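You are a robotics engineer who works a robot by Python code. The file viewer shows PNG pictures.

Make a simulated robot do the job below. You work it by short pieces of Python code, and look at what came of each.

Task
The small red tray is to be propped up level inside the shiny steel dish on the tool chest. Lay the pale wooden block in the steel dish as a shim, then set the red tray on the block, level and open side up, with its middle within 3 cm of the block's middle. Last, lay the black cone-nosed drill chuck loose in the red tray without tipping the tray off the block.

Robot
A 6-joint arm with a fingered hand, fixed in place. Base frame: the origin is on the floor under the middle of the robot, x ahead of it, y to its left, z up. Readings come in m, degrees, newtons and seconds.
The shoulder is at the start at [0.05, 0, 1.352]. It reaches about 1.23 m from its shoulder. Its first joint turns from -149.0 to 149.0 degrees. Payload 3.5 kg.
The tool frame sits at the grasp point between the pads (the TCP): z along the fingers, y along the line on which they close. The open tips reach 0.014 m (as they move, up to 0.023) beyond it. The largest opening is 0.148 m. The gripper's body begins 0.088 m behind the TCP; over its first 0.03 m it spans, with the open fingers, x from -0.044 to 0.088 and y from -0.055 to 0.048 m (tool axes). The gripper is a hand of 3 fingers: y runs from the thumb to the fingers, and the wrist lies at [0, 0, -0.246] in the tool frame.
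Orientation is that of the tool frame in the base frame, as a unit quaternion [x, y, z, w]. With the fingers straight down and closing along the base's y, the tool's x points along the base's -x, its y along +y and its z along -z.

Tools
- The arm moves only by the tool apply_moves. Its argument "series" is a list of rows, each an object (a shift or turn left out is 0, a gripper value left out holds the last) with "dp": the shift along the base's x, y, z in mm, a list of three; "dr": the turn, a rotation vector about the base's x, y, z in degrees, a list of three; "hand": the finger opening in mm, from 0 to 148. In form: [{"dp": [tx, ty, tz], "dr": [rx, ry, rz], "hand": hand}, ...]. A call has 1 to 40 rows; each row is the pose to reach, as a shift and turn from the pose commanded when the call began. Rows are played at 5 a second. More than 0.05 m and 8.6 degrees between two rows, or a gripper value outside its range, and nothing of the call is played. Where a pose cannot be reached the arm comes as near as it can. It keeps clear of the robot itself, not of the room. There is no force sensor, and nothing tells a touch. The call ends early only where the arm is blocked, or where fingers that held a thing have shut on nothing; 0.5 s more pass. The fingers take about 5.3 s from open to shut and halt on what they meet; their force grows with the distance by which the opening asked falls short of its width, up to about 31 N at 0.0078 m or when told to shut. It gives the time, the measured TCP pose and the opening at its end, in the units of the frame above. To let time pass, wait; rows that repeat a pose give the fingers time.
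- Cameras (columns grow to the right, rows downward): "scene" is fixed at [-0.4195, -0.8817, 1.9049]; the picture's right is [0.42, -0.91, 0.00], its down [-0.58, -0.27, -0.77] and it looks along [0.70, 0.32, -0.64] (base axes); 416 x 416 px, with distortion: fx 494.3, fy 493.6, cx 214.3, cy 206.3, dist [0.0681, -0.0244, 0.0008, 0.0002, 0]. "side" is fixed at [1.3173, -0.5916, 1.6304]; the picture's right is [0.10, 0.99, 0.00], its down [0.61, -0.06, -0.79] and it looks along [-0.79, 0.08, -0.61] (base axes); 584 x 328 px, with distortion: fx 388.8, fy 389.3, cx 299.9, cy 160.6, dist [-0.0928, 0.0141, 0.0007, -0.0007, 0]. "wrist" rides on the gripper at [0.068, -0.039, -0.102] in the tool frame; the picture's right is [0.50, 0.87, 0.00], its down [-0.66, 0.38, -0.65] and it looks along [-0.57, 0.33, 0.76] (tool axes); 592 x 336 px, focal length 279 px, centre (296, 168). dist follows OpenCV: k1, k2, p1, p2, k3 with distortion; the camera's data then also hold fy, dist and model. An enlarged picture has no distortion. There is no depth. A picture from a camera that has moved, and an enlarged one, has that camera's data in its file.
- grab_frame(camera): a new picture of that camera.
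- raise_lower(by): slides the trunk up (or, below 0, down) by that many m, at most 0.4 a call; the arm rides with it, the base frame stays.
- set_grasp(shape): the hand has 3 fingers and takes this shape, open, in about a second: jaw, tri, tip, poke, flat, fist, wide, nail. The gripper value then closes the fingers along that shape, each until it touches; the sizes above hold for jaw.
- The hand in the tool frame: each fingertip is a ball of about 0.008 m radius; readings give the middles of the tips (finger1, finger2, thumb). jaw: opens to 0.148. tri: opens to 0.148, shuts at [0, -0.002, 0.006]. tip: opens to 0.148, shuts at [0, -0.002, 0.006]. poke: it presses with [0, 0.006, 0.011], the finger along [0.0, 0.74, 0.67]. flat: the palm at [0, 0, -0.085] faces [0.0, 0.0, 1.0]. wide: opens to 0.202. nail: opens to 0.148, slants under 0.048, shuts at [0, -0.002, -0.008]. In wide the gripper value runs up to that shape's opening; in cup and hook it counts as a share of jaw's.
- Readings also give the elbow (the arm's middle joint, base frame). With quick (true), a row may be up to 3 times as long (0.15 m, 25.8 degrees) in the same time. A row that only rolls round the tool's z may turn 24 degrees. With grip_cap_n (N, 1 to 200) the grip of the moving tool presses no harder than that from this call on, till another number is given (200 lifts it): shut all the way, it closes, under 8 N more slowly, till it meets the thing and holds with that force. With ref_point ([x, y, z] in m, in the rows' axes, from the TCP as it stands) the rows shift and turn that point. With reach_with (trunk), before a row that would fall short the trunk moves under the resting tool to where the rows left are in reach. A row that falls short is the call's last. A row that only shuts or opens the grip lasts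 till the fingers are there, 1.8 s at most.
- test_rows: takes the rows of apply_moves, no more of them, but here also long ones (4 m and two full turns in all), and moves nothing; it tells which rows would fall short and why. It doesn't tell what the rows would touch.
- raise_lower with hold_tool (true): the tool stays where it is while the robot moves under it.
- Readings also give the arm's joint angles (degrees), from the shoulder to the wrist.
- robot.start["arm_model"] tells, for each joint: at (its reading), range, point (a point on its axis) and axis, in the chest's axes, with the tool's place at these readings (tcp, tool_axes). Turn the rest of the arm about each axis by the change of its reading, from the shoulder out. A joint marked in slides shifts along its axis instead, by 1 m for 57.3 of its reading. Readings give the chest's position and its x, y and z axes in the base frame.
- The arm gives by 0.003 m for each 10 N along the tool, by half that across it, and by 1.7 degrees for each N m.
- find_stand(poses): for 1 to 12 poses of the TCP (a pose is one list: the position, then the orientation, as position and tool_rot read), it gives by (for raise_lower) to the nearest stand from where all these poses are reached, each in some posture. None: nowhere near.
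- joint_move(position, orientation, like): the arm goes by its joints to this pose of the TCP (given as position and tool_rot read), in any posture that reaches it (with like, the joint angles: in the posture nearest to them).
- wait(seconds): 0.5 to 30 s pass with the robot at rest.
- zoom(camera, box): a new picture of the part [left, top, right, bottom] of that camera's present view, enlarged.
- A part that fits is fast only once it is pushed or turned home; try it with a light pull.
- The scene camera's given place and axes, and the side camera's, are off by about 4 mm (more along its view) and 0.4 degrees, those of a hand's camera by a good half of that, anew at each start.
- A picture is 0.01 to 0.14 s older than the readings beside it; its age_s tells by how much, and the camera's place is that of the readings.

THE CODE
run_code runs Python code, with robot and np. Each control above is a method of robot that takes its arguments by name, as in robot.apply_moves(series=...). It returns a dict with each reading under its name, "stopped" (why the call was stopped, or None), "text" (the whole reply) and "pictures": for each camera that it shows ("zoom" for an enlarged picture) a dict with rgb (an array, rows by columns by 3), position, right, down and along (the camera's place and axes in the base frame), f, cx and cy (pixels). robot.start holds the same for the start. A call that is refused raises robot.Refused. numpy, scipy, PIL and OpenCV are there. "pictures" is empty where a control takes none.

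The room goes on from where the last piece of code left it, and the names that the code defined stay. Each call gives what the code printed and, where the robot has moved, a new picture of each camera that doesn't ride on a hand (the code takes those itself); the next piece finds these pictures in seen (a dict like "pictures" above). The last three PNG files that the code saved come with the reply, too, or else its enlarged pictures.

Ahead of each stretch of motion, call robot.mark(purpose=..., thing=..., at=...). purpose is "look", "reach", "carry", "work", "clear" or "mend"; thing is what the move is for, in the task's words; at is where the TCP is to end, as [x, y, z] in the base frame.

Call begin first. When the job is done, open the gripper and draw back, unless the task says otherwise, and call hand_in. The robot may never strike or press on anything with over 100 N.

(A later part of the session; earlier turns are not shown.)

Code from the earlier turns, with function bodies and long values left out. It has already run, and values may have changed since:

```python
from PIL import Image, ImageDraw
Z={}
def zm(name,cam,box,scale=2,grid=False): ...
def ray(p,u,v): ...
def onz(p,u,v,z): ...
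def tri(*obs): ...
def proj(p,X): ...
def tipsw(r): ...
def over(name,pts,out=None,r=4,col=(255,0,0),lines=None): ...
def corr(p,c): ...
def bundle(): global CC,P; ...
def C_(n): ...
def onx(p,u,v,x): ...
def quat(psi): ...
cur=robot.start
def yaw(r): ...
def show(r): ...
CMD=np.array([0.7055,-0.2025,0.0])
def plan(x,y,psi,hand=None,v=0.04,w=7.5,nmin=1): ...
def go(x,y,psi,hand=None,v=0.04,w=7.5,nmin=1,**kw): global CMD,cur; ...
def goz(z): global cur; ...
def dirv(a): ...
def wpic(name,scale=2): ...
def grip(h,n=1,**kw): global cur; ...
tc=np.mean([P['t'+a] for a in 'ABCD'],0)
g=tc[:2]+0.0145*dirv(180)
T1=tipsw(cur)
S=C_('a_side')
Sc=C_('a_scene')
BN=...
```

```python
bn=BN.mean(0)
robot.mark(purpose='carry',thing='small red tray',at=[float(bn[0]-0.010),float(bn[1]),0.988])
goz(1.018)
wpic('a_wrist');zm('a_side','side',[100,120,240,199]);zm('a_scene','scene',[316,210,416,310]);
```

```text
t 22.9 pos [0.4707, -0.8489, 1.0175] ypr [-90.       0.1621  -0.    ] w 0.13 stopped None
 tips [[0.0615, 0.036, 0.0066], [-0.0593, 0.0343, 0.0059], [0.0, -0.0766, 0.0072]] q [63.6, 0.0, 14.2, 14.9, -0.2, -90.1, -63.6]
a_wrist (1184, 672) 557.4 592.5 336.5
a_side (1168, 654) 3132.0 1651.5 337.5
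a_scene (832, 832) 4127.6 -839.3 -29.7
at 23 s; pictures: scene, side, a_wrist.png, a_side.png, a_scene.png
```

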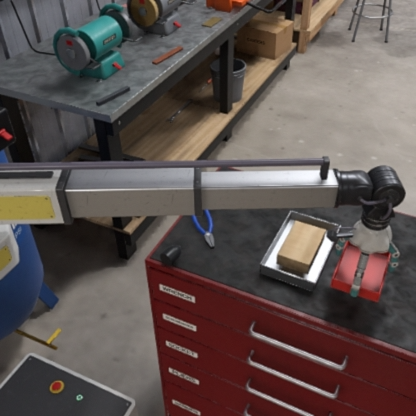

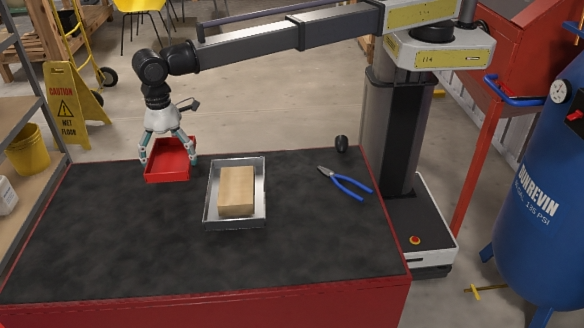

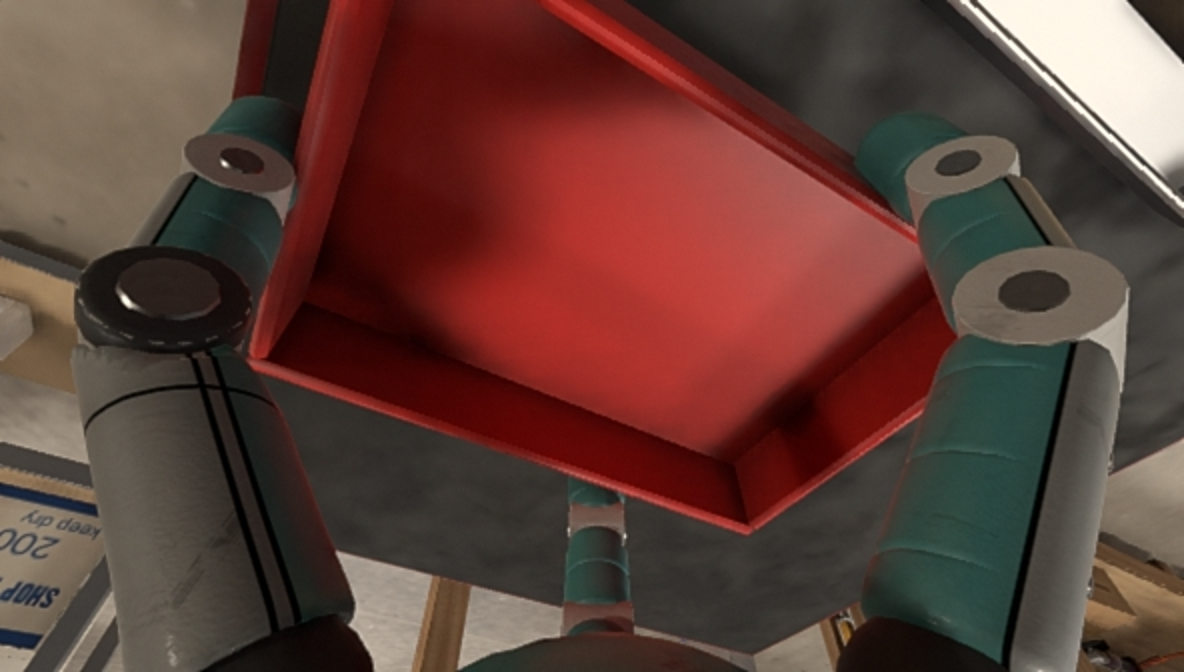

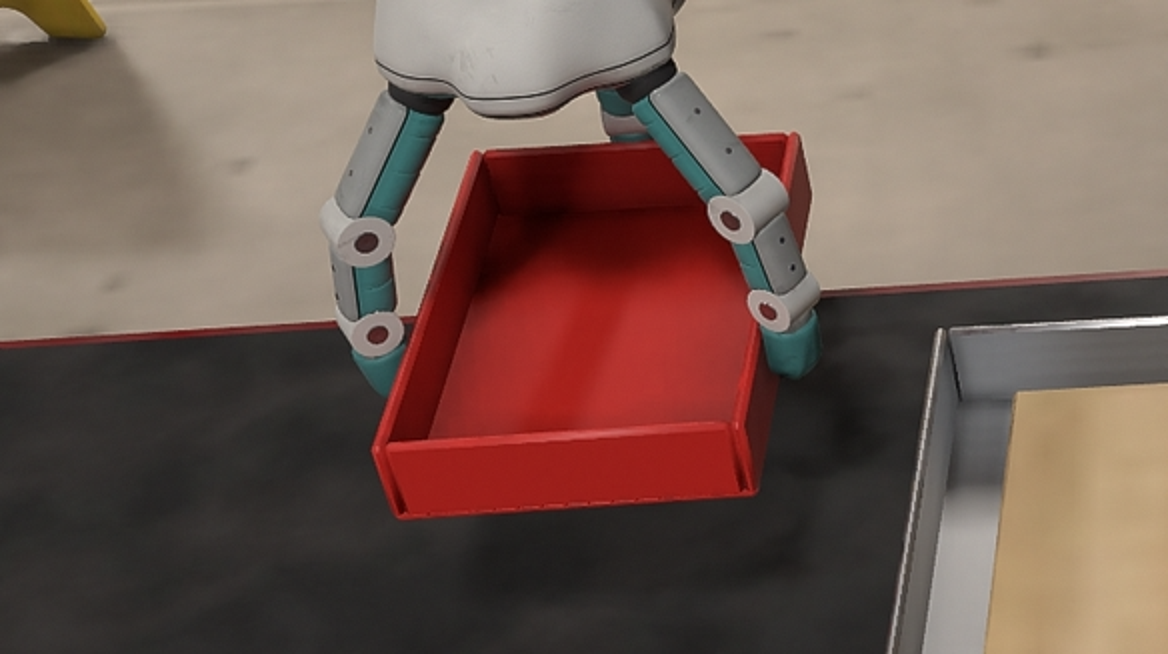

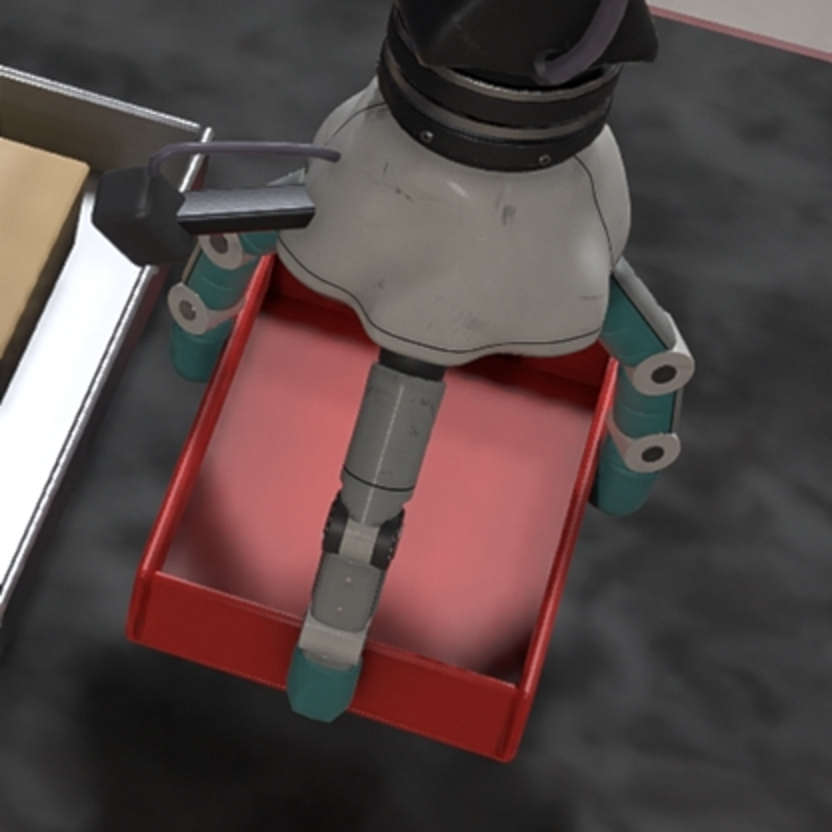

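```python
S=C_('a_side');Sc=C_('a_scene');W=C_('a_wrist')
A=tri((S,477,153),(Sc,524,694));B=tri((S,795,134),(Sc,146,570));D=tri((S,379,448),(W,750,529))
print(A,B,D)
zt=(A[0][2]+B[0][2])/2
TN=np.array([A[0],B[0],onz(S,739,423,zt),onz(S,379,448,zt)]);print(TN,TN.mean(0))
ang=np.degrees(np.arctan2(*((TN[2]+TN[3]-TN[0]-TN[1])[1::-1])));off=TN.mean(0)[:2]-CMD[:2];print(ang,off)
assert abs(ang)<3 and np.linalg.norm(off-[0.01,0])<0.006
g=bn[:2]-off
go(g[0],g[1],CMD[2]+(-0.7-ang),v=0.03)
wpic('a_wrist');zm('a_side','side',[150,130,330,231]);zm('a_scene','scene',[250,180,360,290]);
```

```text
(array([ 0.4028, -0.8993,  1.0237]), [0.0003, 0.0003]) (array([ 0.403 , -0.7937,  1.0239]), [0.0003, 0.0003]) (array([ 0.559 , -0.8983,  1.0221]), [0.0011, 0.0011])
[[ 0.4028 -0.8993  1.0237]
 [ 0.403  -0.7937  1.0239]
 [ 0.5595 -0.7926  1.0238]
 [ 0.5601 -0.8986  1.0238]] [ 0.4813 -0.846   1.0238]
0.3228813316074756 [0.0108 0.004 ]
t 25.4 pos [0.5402, -0.683, 1.0177] ypr [-90.9724  -0.0817   0.0803] w 0.131 stopped None
 tips [[0.061, 0.0372, 0.0059], [-0.0588, 0.035, 0.0064], [0.0, -0.0766, 0.0072]] q [54.2, 0.0, 11.1, 11.8, 0.1, -89.9, -53.2]
a_wrist (1184, 672) 557.4 592.5 336.5
a_side (1168, 654) 2483.2 974.1 198.7
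a_scene (832, 832) 3741.2 -266.5 199.5
at 25 s; pictures: scene, side, a_wrist.png, a_side.png, a_scene.png
```

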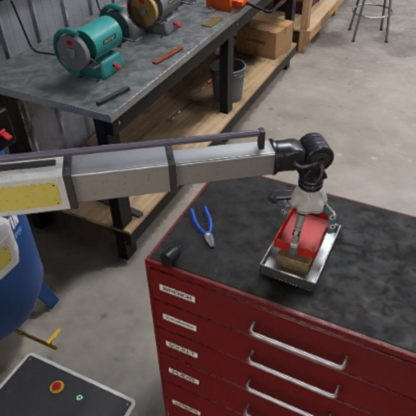

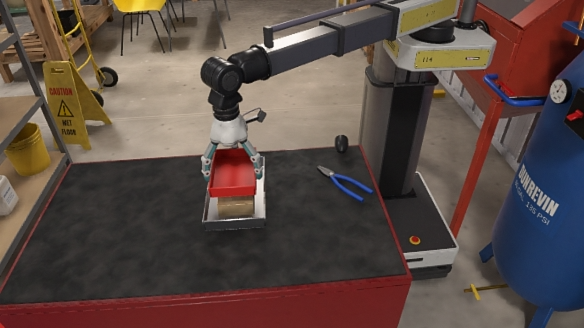

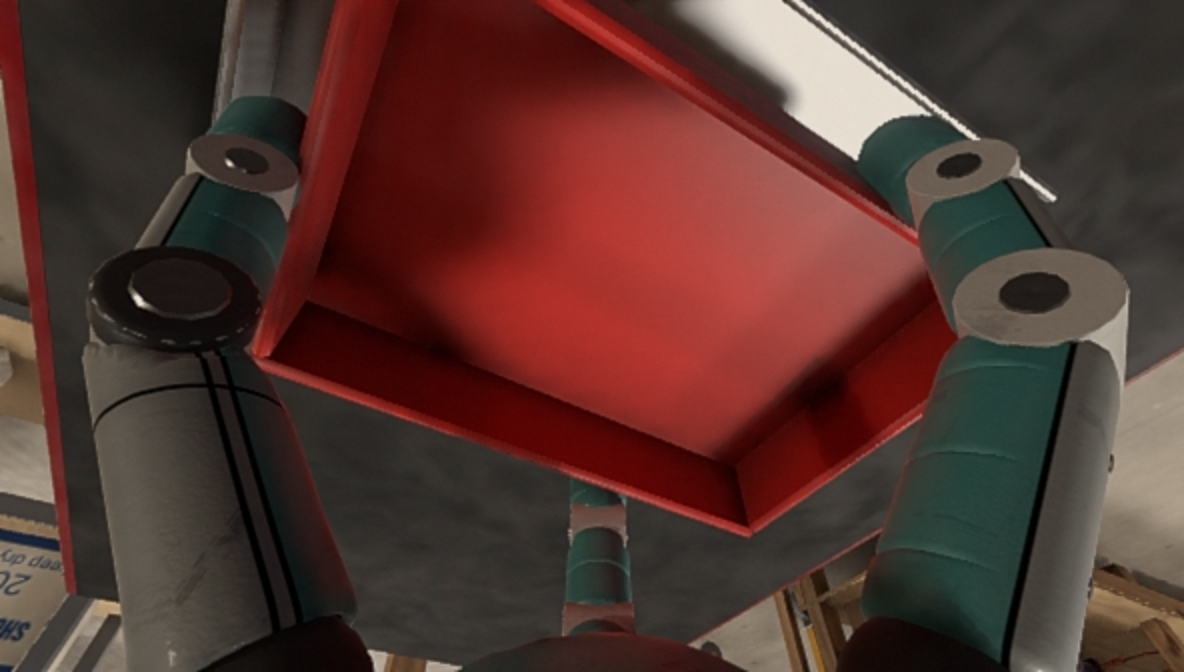

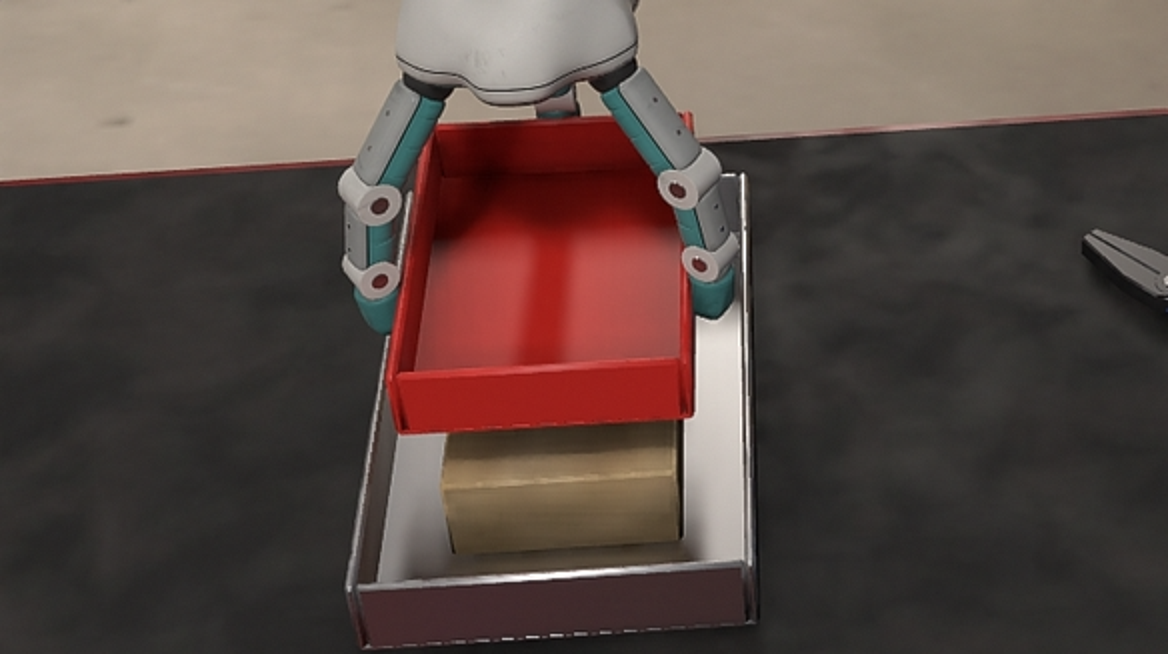

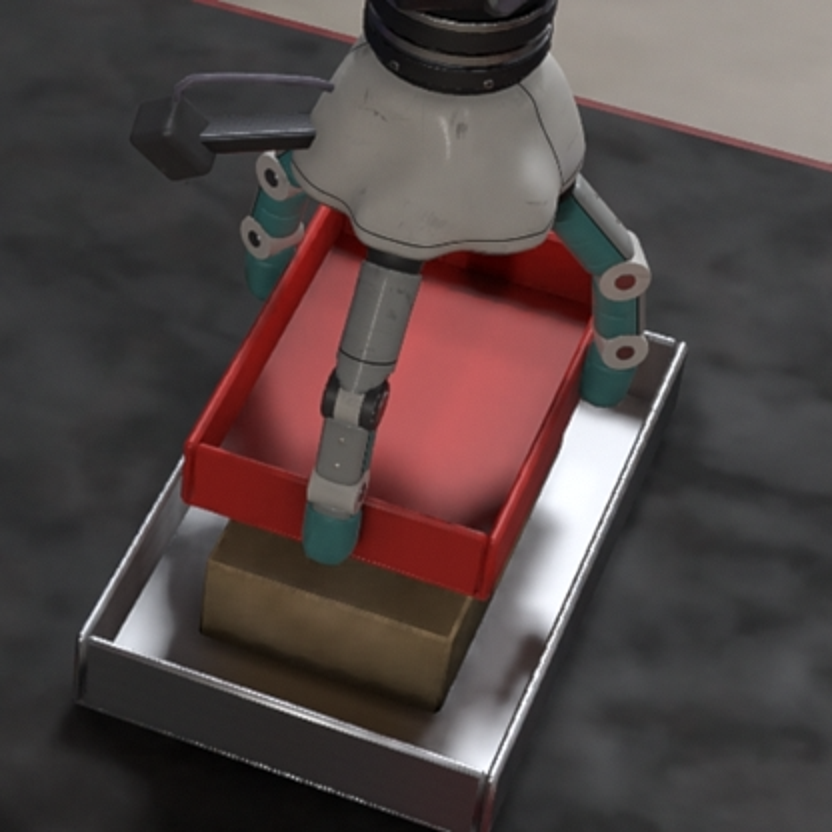

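```python
S=C_('a_side');Sc=C_('a_scene')
B=tri((S,688,115),(Sc,192,444))[0];print(B,onz(S,394,377,B[2]),(B+onz(S,394,377,B[2]))/2,bn)
goz(0.988)
S=C_('c_side');Sc=C_('c_scene')
for s,c in [((698,248),(249,382)),((673,206),(270,357)),((625,180),(310,357)),((566,177),(362,385)),((512,200),(410,434)),((484,238),(441,492))]:
    print(tri((S,*s),(Sc,*c)))
print('nose',tri((S,588,454),(Sc,581,247)))
wpic('a_wrist');zm('a_side','side',[160,140,310,224]);zm('a_scene','scene',[252,190,352,290]);
```

```text
[ 0.4751 -0.6255  1.0216] [ 0.6267 -0.7336  1.0216] [ 0.5509 -0.6795  1.0216] [ 0.5531 -0.679   0.9646]
t 26.4 pos [0.5419, -0.6803, 0.9881] ypr [-90.9724  -0.0817   0.0803] w 0.1307 stopped None
 tips [[0.061, 0.0372, 0.0059], [-0.0588, 0.035, 0.0064], [0.0, -0.0766, 0.0072]] q [54.2, 0.0, 11.1, 11.8, 0.1, -90.0, -53.2]
(array([ 0.3594, -0.3466,  0.9492]), [0.0003, 0.0003])
(array([ 0.3583, -0.3519,  0.9583]), [0.0002, 0.0002])
(array([ 0.3565, -0.3609,  0.9637]), [0.0004, 0.0004])
(array([ 0.3544, -0.3717,  0.9638]), [0.0005, 0.0005])
(array([ 0.3527, -0.3812,  0.9583]), [0.0007, 0.0007])
(array([ 0.3515, -0.3863,  0.9488]), [0.0001, 0.0001])
nose (array([ 0.4142, -0.3776,  0.9434]), [0.0003, 0.0003])
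a_wrist (1184, 672) 557.4 592.5 336.5
a_side (1168, 654) 2989.4 1090.5 161.1
a_scene (832, 832) 4114.2 -310.3 136.3
at 26 s; pictures: scene, side, a_wrist.png, a_side.png, a_scene.png
```

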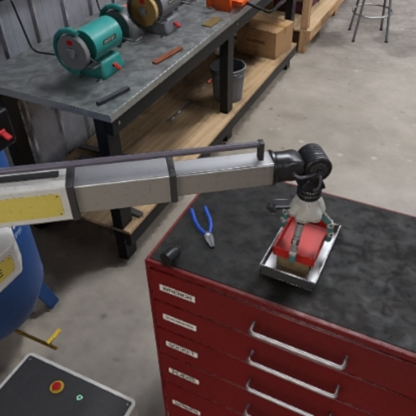

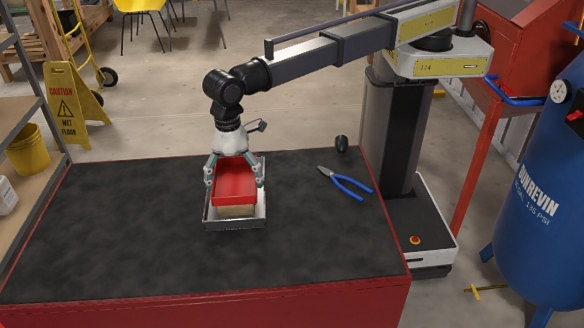

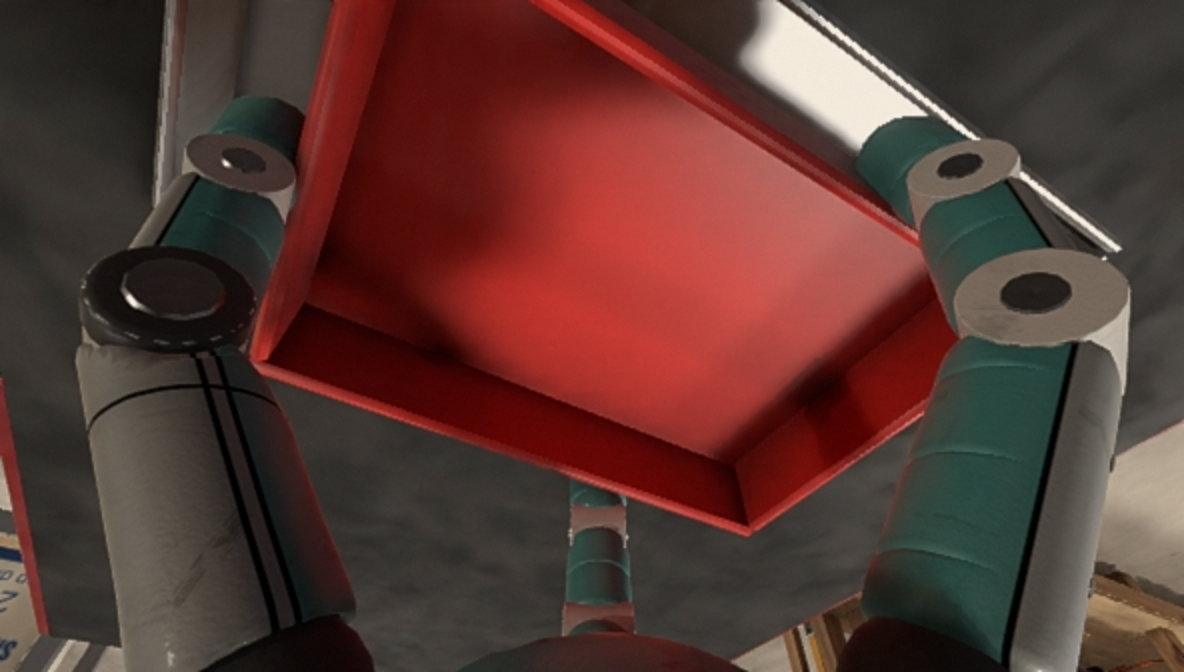

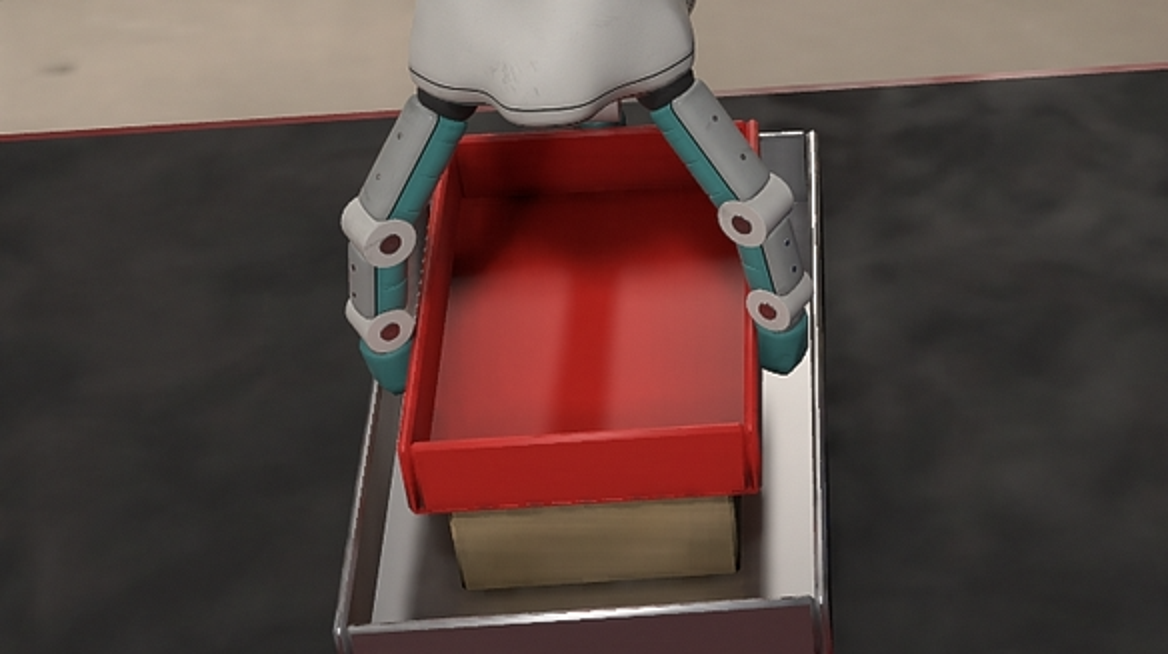

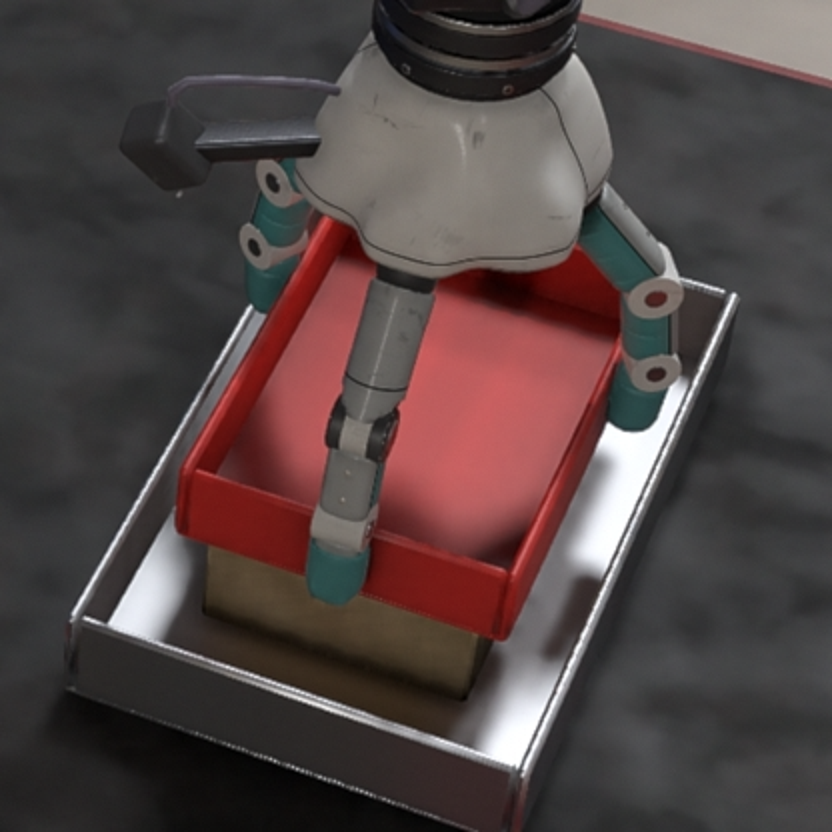

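```python
robot.mark(purpose='clear',thing='small red tray',at=[0.542,-0.681,1.04])
grip(148)
assert cur['width']>0.143
goz(1.04)
cb=np.array([0.3554,-0.3664,0.9433]);ca=-11.1
g=cb[:2]+0.0235*dirv(ca)
robot.mark(purpose='reach',thing='black cone-nosed drill chuck',at=[float(g[0]),float(g[1]),0.948])
go(g[0],g[1],-90+ca,hand=78)
def chuck(cb,ca,L1=0.039,L=0.060,Rr=0.0211,rt=0.004):
    ax=np.r_[dirv(ca),0];s=np.r_[dirv(ca+90),0];pts=[];ln=[]
    for j,(l,r) in enumerate([(0,Rr),(L1,Rr),(L,rt)]):
        for i in range(12):
            t=np.radians(15+30*i);pts.append(cb+l*ax+r*(np.cos(t)*s+np.sin(t)*np.array([0,0,1])));ln.append((j*12+i,j*12+(i+1)%12))
    return np.array(pts),ln
wpic('a_wrist');zm('a_side','side',[160,140,310,224]);zm('a_scene','scene',[252,190,352,290]);
pts,ln=chuck(cb,ca)
over(C_('c_scene'),pts,'c_scene.png',r=1,lines=ln);over(C_('a_wrist'),pts,'a_wrist.png',r=1,lines=ln);Image.fromarray(Z['a_side']['rgb']).save('a_side.png')
```

```text
t 27.8 pos [0.542, -0.6803, 0.988] ypr [-90.9725  -0.1621  -0.0014] w 0.1481 stopped None
 tips [[0.071, 0.0409, 0.0067], [-0.0709, 0.0407, 0.0059], [0.0002, -0.0822, 0.0057]] q [54.2, 0.0, 11.1, 11.8, 0.1, -89.9, -53.3]
t 28.8 pos [0.5412, -0.6821, 1.0404] ypr [-90.9724  -0.0817   0.0803] w 0.1481 stopped None
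 tips [[0.071, 0.0409, 0.0067], [-0.0709, 0.0407, 0.0059], [0.0002, -0.0822, 0.0057]] q [54.2, 0.0, 11.1, 11.8, 0.1, -90.0, -53.3]
t 31.0 pos [0.4394, -0.494, 1.0393] ypr [-96.8093  -0.1521  -0.1714] w 0.0768 stopped None
 tips [[0.0398, 0.023, 0.0061], [-0.0401, 0.0229, 0.0056], [0.0, -0.0471, 0.0061]] q [51.7, 0.0, 5.1, 5.7, 0.1, -89.7, -44.8]
a_wrist (1184, 672) 557.4 592.5 336.5
a_side (1168, 654) 2989.4 1090.5 161.1
a_scene (832, 832) 4114.2 -310.3 136.3
at 31 s; pictures: scene, side, c_scene.png, a_wrist.png, a_side.png
```

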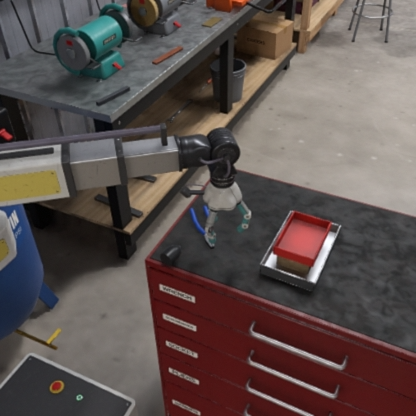

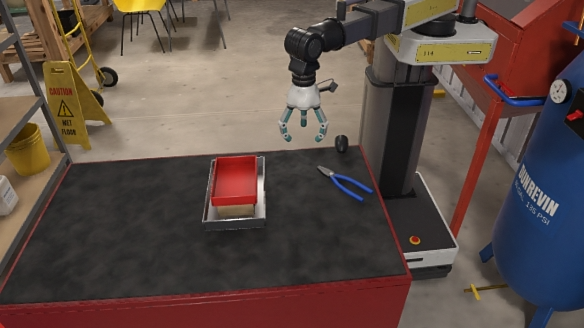

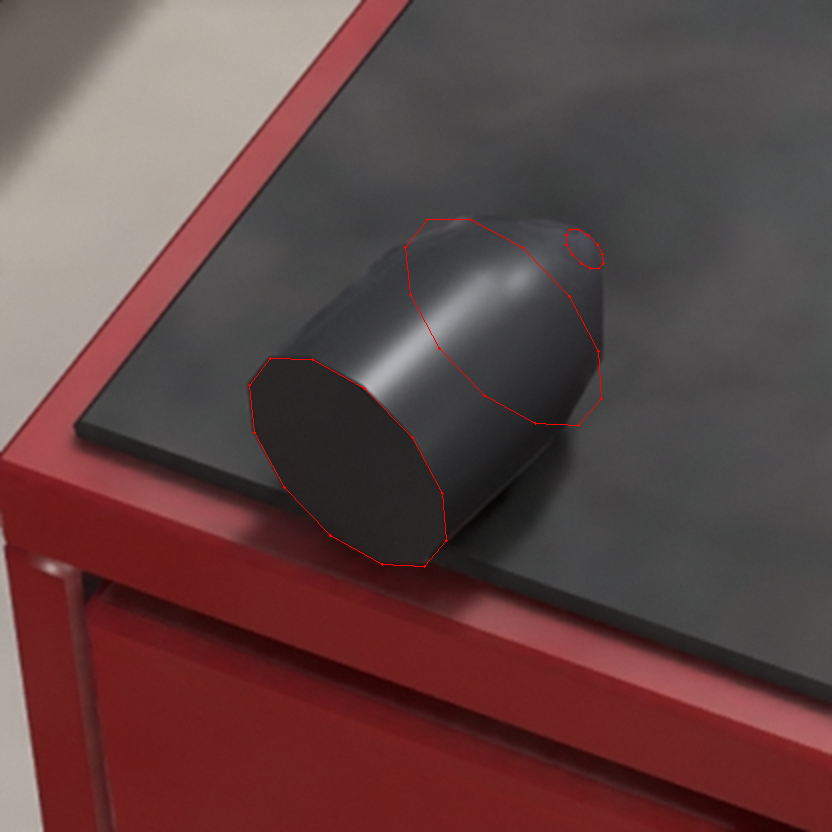

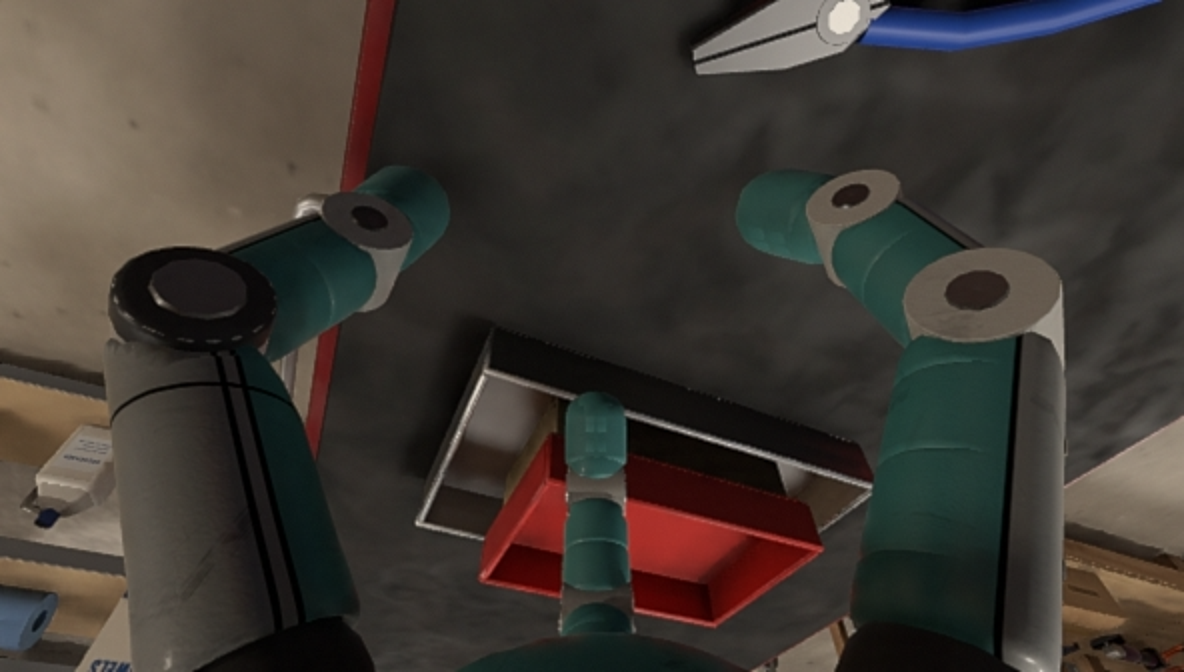

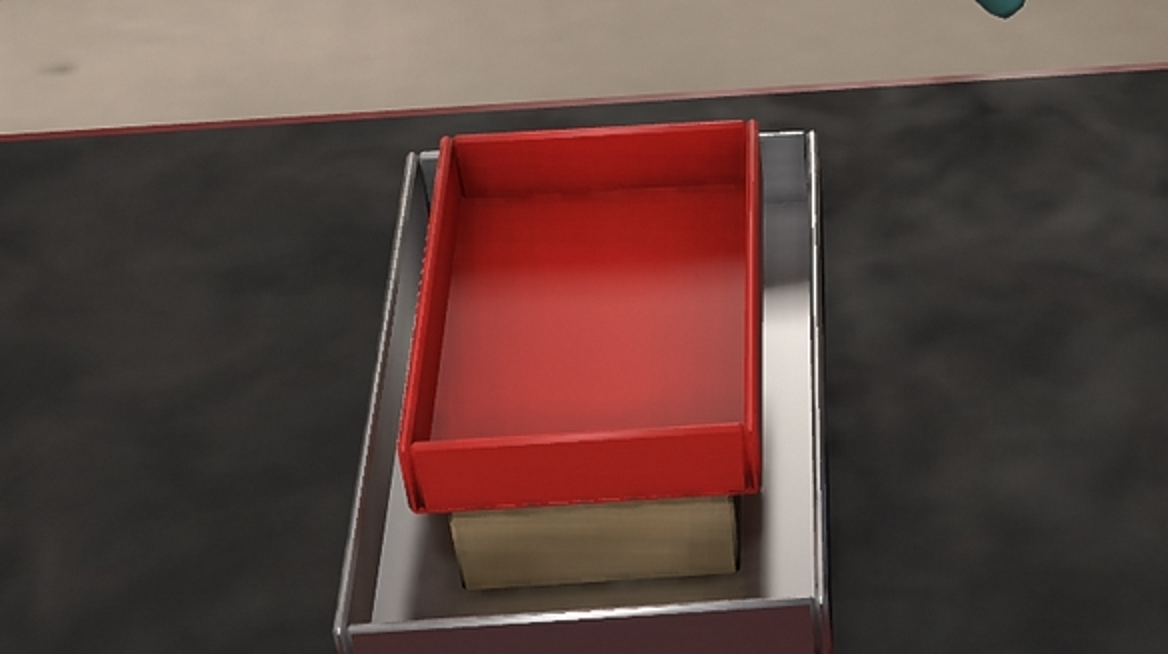

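```python
print(cur['text'])
d=g-np.array(cur['position'][:2])
print(robot.test_rows(series=[{'dp':[float(d[0]*1000*s),float(d[1]*1000*s),0],'dr':[0,0,-4.3*s]} for s in (0,.25,.5,.75,1)])['text'])
print(robot.test_rows(series=[{'dp':[0,0,0]}])['text']);print(tipsw(cur))
```

```text
clock: 31.0
position: [0.4394, -0.494, 1.0393]
tool_rot: [0.748, 0.664, 0.0, 0.002]
width: 0.0768
shape: jaw
fingertips: [[0.0398, 0.023, 0.0061], [-0.0401, 0.0229, 0.0056], [0.0, -0.0471, 0.0061]]
joint angles: [51.7, 0.0, 5.1, 5.7, 0.1, -89.7, -44.8]
elbow: [0.3788, -0.4165, 1.2832]
out of reach, approached as far as the arm can: row 9 (row 9: the arm can't take that pose from this posture; short by 0.039 m and 1.0 degrees)
joints allow a turn about the tool's z of: [210.0, -120.0]
trunk travel left (down, up): [-0.8, 0.17]
chest position: [0.0003, 0.0007, 1.2857]
chest axes: [[1.0, 0.0, 0.0], [0.0, 1.0, -0.0001], [0.0, 0.0001, 1.0]]
would fall short: row 5 (row 5: the arm can't take that pose from this posture; short by 0.034 m and 1.0 degrees; no clear posture reaches the last pose from here; with reach_with the robot looks for a place from which the rows are in reach)
fingertips at the last pose, as now bent (base frame): [[0.412, -0.338, 1.031], [0.396, -0.416, 1.031], [0.335, -0.363, 1.031]]
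every row is in reach
fingertips at the last pose, as now bent (base frame): [[0.47, -0.459, 1.031], [0.46, -0.538, 1.031], [0.396, -0.489, 1.031]]
[[ 0.467  -0.4572  1.0332]
 [ 0.4574 -0.5365  1.0339]
 [ 0.3926 -0.4884  1.0331]]
at 31 s; pictures: scene, side
```

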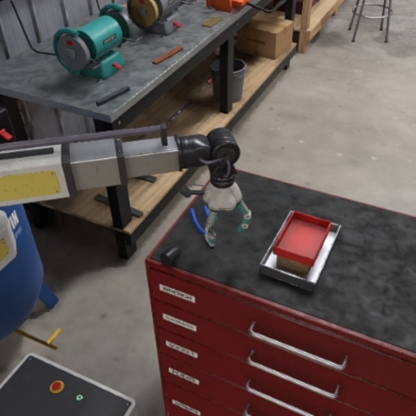

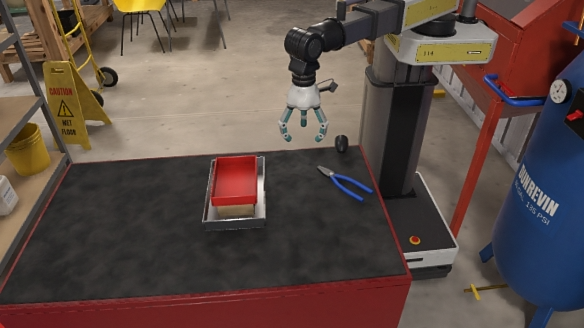

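```python
d=g-np.array([0.4424,-0.4953])
for dz in (-2,-1,0,1,2,3,4):
    t=robot.test_rows(series=[{'dp':[float(d[0]*1000*s),float(d[1]*1000*s),dz],'dr':[0,0,-4.3*s]} for s in (0.1,.3,.5,.7,.9,1)])['text']
    print(dz,t)
print(robot.find_stand(poses=[[*g,0.948,*quat(-101.1)]])['text'])
print(robot.find_stand(poses=[[*g,1.04,*quat(-101.1)]])['text'])
```

```text
-2 would fall short: row 2, 3, 4, 5, 6 (row 2: the arm can't take that pose from this posture; short by 0.028 m and 1.0 degrees; no clear posture reaches the last pose from here; with reach_with the robot looks for a place from which the rows are in reach)
fingertips at the last pose, as now bent (base frame): [[0.409, -0.337, 1.029], [0.393, -0.414, 1.029], [0.332, -0.361, 1.029]]
-1 would fall short: row 3, 4, 5, 6 (row 3: the arm can't take that pose from this posture; short by 0.019 m and 1.0 degrees; no clear posture reaches the last pose from here; with reach_with the robot looks for a place from which the rows are in reach)
fingertips at the last pose, as now bent (base frame): [[0.409, -0.337, 1.03], [0.393, -0.414, 1.03], [0.332, -0.361, 1.03]]
0 would fall short: row 5, 6 (row 5: the arm can't take that pose from this posture; short by 0.027 m and 1.0 degrees; no clear posture reaches the last pose from here; with reach_with the robot looks for a place from which the rows are in reach)
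fingertips at the last pose, as now bent (base frame): [[0.409, -0.337, 1.031], [0.393, -0.414, 1.031], [0.332, -0.361, 1.031]]
1 would fall short: row 5, 6 (row 5: the arm can't take that pose from this posture; short by 0.009 m and 0.0 degrees; no clear posture reaches the last pose from here; with reach_with the robot looks for a place from which the rows are in reach)
fingertips at the last pose, as now bent (base frame): [[0.409, -0.337, 1.032], [0.393, -0.414, 1.032], [0.332, -0.361, 1.032]]
2 every row is in reach
fingertips at the last pose, as now bent (base frame): [[0.409, -0.337, 1.033], [0.393, -0.414, 1.033], [0.332, -0.361, 1.033]]
3 would fall short: row 1 (row 1: the arm can't take that pose from this posture; short by 0.007 m and 0.0 degrees; another posture of the arm reaches the last pose; with reach_with the robot looks for a place from which the rows are in reach)
fingertips at the last pose, as now bent (base frame): [[0.409, -0.337, 1.034], [0.393, -0.414, 1.034], [0.332, -0.361, 1.034]]
4 would fall short: row 1, 2 (row 1: the arm can't take that pose from this posture; short by 0.008 m and 0.0 degrees; another posture of the arm reaches the last pose; with reach_with the robot looks for a place from which the rows are in reach)
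fingertips at the last pose, as now bent (base frame): [[0.409, -0.337, 1.035], [0.393, -0.414, 1.035], [0.332, -0.361, 1.035]]
by: None
by: 0.0
at 31 s; pictures: scene, side
```

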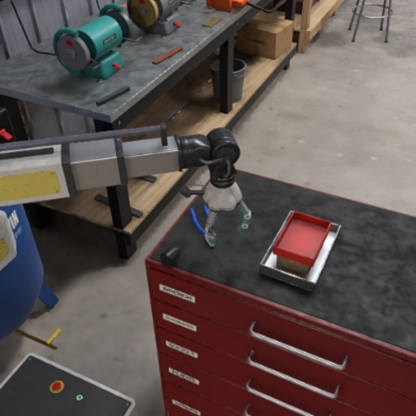

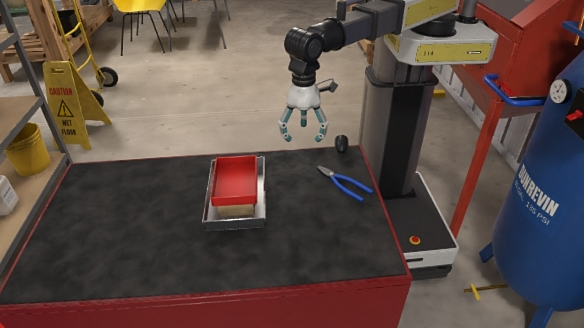

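```python
def withz(rows,a,b):
    D=max(np.hypot(*rows[-1]['dp'][:2]),1e-6)
    return [dict(r,dp=[r['dp'][0],r['dp'][1],float(a+(b-a)*np.hypot(*r['dp'][:2])/D)]) for r in rows]
def bestz(rows):
    ok=[]
    for a in range(-4,5):
        line=''
        for b in range(-7,8):
            k='every row is in reach' in robot.test_rows(series=withz(rows,a,b))['text']
            line+='#' if k else '.'
            if k: ok.append((a,b))
        print(a,line)
    return np.mean(ok,0)
CMD=np.array([0.4415,-0.495,-96.8])
g=cb[:2]+0.023*dirv(ca)
rows=plan(g[0],g[1],-90+ca,hand=None,v=0.035)
ab=bestz(rows);print(ab,len(rows))
```

```text
-4 ...............
-3 ...............
-2 .........#####.
-1 .........#####.
0 .........#####.
1 .........#####.
2 .........####..
3 .........#.....
4 ...............
[0.04 3.84] 6
at 31 s; pictures: scene, side
```

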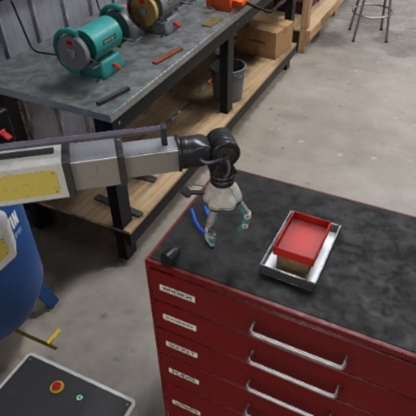

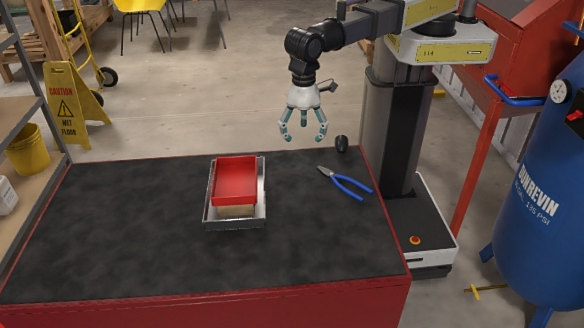

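```python
robot.mark(purpose='reach',thing='black cone-nosed drill chuck',at=[float(g[0]),float(g[1]),0.948])
cur=robot.apply_moves(series=withz(rows,0.3,3.8));CMD=np.array([g[0],g[1],-90+ca]);print(cur['text']);print(g)
wpic('a_wrist');zm('a_side','side',[280,90,420,169]);zm('a_scene','scene',[125,185,225,285]);
T1=tipsw(cur);print(T1)
over(C_('a_wrist'),pts,'a_wrist.png',r=1,lines=ln);over(C_('a_side'),T1,'a_side.png');over(C_('a_scene'),T1,'a_scene.png');
```

```text
clock: 32.3
position: [0.3994, -0.411, 1.0395]
tool_rot: [0.766, 0.642, 0.001, -0.001]
width: 0.0775
shape: jaw
fingertips: [[0.0408, 0.0244, 0.0063], [-0.0401, 0.0229, 0.0056], [0.0, -0.0471, 0.0061]]
joint angles: [49.7, 0.0, 2.6, 3.2, 0.1, -90.1, -39.7]
elbow: [0.3372, -0.3367, 1.2865]
out of reach, approached as far as the arm can: row 4 (row 4: the arm can't take that pose from this posture; short by 0.012 m and 0.0 degrees)
joints allow a turn about the tool's z of: [210.0, -130.0]
trunk travel left (down, up): [-0.8, 0.17]
chest position: [0.0004, 0.0004, 1.2856]
chest axes: [[1.0, 0.0, -0.0001], [0.0, 1.0, 0.0002], [0.0001, -0.0002, 1.0]]
[ 0.378  -0.3708]
a_wrist (1184, 672) 557.4 592.5 336.5
a_side (1168, 654) 3186.8 167.5 585.7
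a_scene (832, 832) 4114.2 742.5 177.9
[[ 0.4306 -0.3751  1.0333]
 [ 0.4149 -0.4545  1.0338]
 [ 0.353  -0.4028  1.0334]]
at 32 s; pictures: scene, side, a_wrist.png, a_side.png, a_scene.png
```

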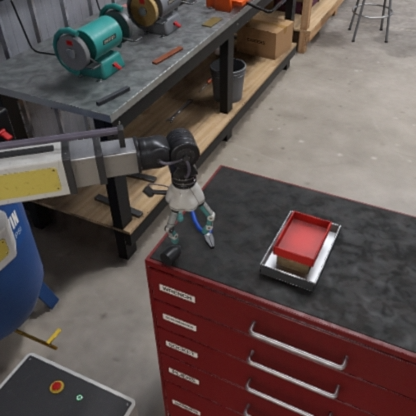

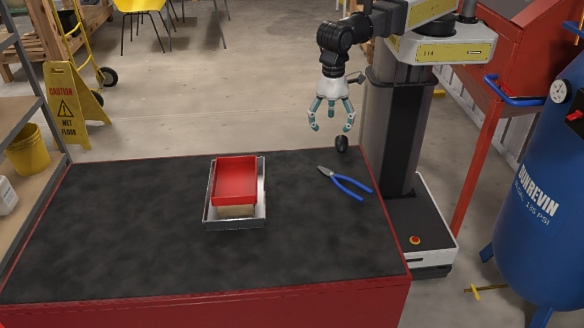

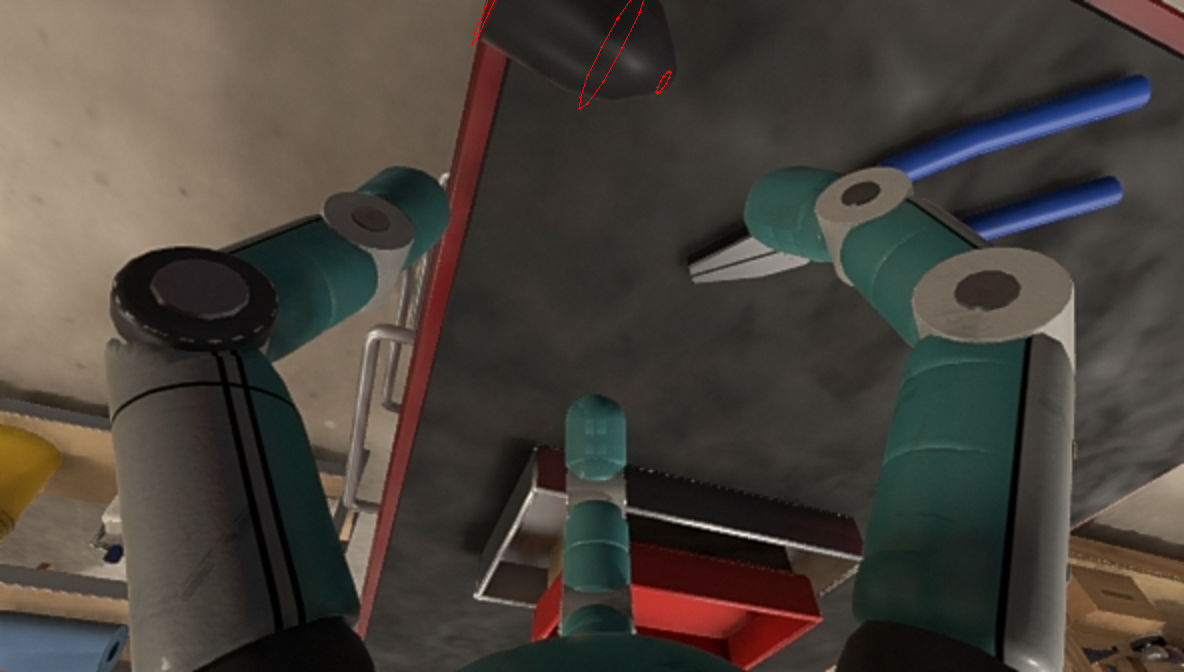

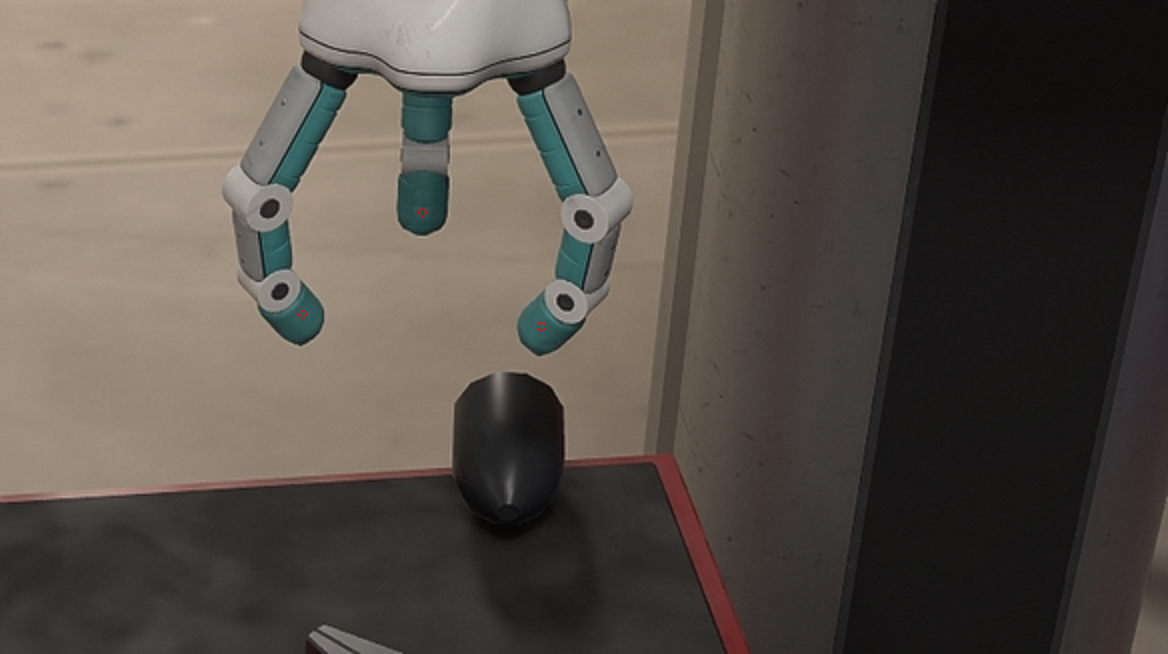

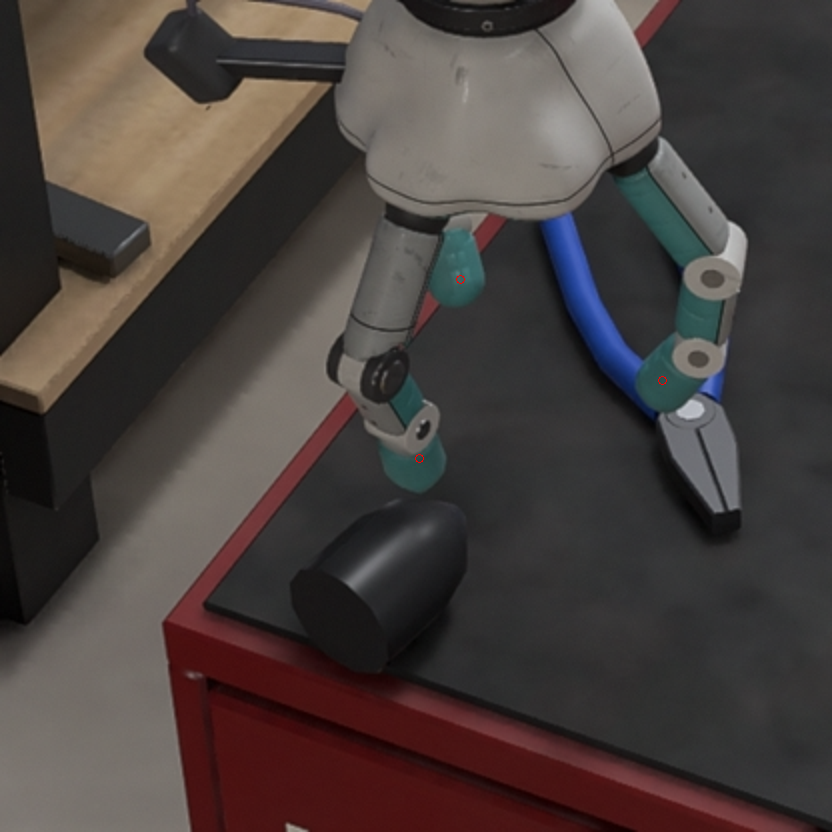

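```python
d=g-np.array(cur['position'][:2])
for s in (-6,-4,-2,-1,0.05,0.5,1):
    line=''
    for dz in np.arange(-12,12.1,1):
        t=robot.test_rows(series=[{'dp':[float(d[0]*1000*s),float(d[1]*1000*s),float(dz)]}])['text']
        line+='#' if 'every row' in t else ('|' if dz==0 else '.')
    print('%5.2f'%s,line)
print(robot.test_rows(series=[{'dp':[0,0,0]}])['text']);print(tipsw(cur))
```

```text
-6.00 ............|..####......
-4.00 ............#####........
-2.00 ...........#####.........
-1.00 ..........#####..........
 0.05 ..........######.........
 0.50 ..........#####..........
 1.00 ..........#####..........
every row is in reach
fingertips at the last pose, as now bent (base frame): [[0.432, -0.377, 1.031], [0.417, -0.457, 1.031], [0.355, -0.405, 1.031]]
[[ 0.4306 -0.3751  1.0333]
 [ 0.4149 -0.4545  1.0338]
 [ 0.353  -0.4028  1.0334]]
at 32 s; pictures: scene, side
```

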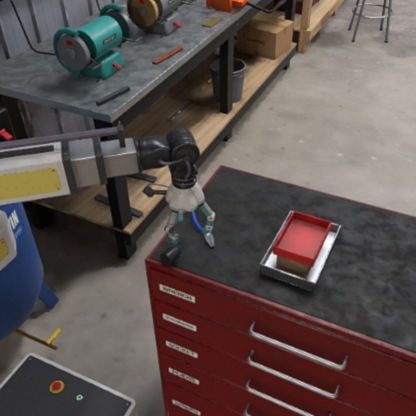

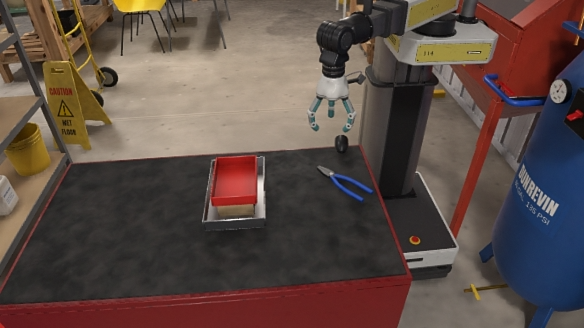

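```python
CMD=np.array([cur['position'][0],cur['position'][1],yaw(cur)[0]])
g=np.array([0.379,-0.3707])
rows=plan(g[0],g[1],-90+ca,nmin=4)
print([('every row' in robot.test_rows(series=withz(rows,0,b))['text']) for b in range(-4,5)])
go(g[0],g[1],-90+ca,nmin=4);print([l for l in cur['text'].split('\n') if 'reach' in l])
wpic('a_wrist');zm('a_side','side',[280,90,420,169]);zm('a_scene','scene',[115,180,215,280]);
T1=tipsw(cur);print(T1)
over(C_('a_wrist'),pts,'a_wrist.png',r=1,lines=ln);over(C_('a_side'),T1,'a_side.png');over(C_('a_scene'),T1,'a_scene.png');
```

```text
[False, False, False, False, True, True, True, True, True]
t 33.3 pos [0.3828, -0.3774, 1.0384] ypr [-100.873     0.073     0.0883] w 0.0775 stopped None
 tips [[0.0408, 0.0244, 0.0063], [-0.0401, 0.0229, 0.0056], [0.0, -0.0471, 0.0061]] q [48.7, 0.0, 1.5, 2.1, 0.1, -90.1, -37.8]
["out of reach, approached as far as the arm can: row 4 (row 4: the arm can't take that pose from this posture; short by 0.006 m and 0.0 degrees)"]
a_wrist (1184, 672) 557.4 592.5 336.5
a_side (1168, 654) 3186.8 167.5 585.7
a_scene (832, 832) 4114.2 825.5 219.3
[[ 0.4145 -0.3419  1.0321]
 [ 0.3977 -0.4211  1.0327]
 [ 0.3365 -0.3685  1.0324]]
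at 33 s; pictures: scene, side, a_wrist.png, a_side.png, a_scene.png
```

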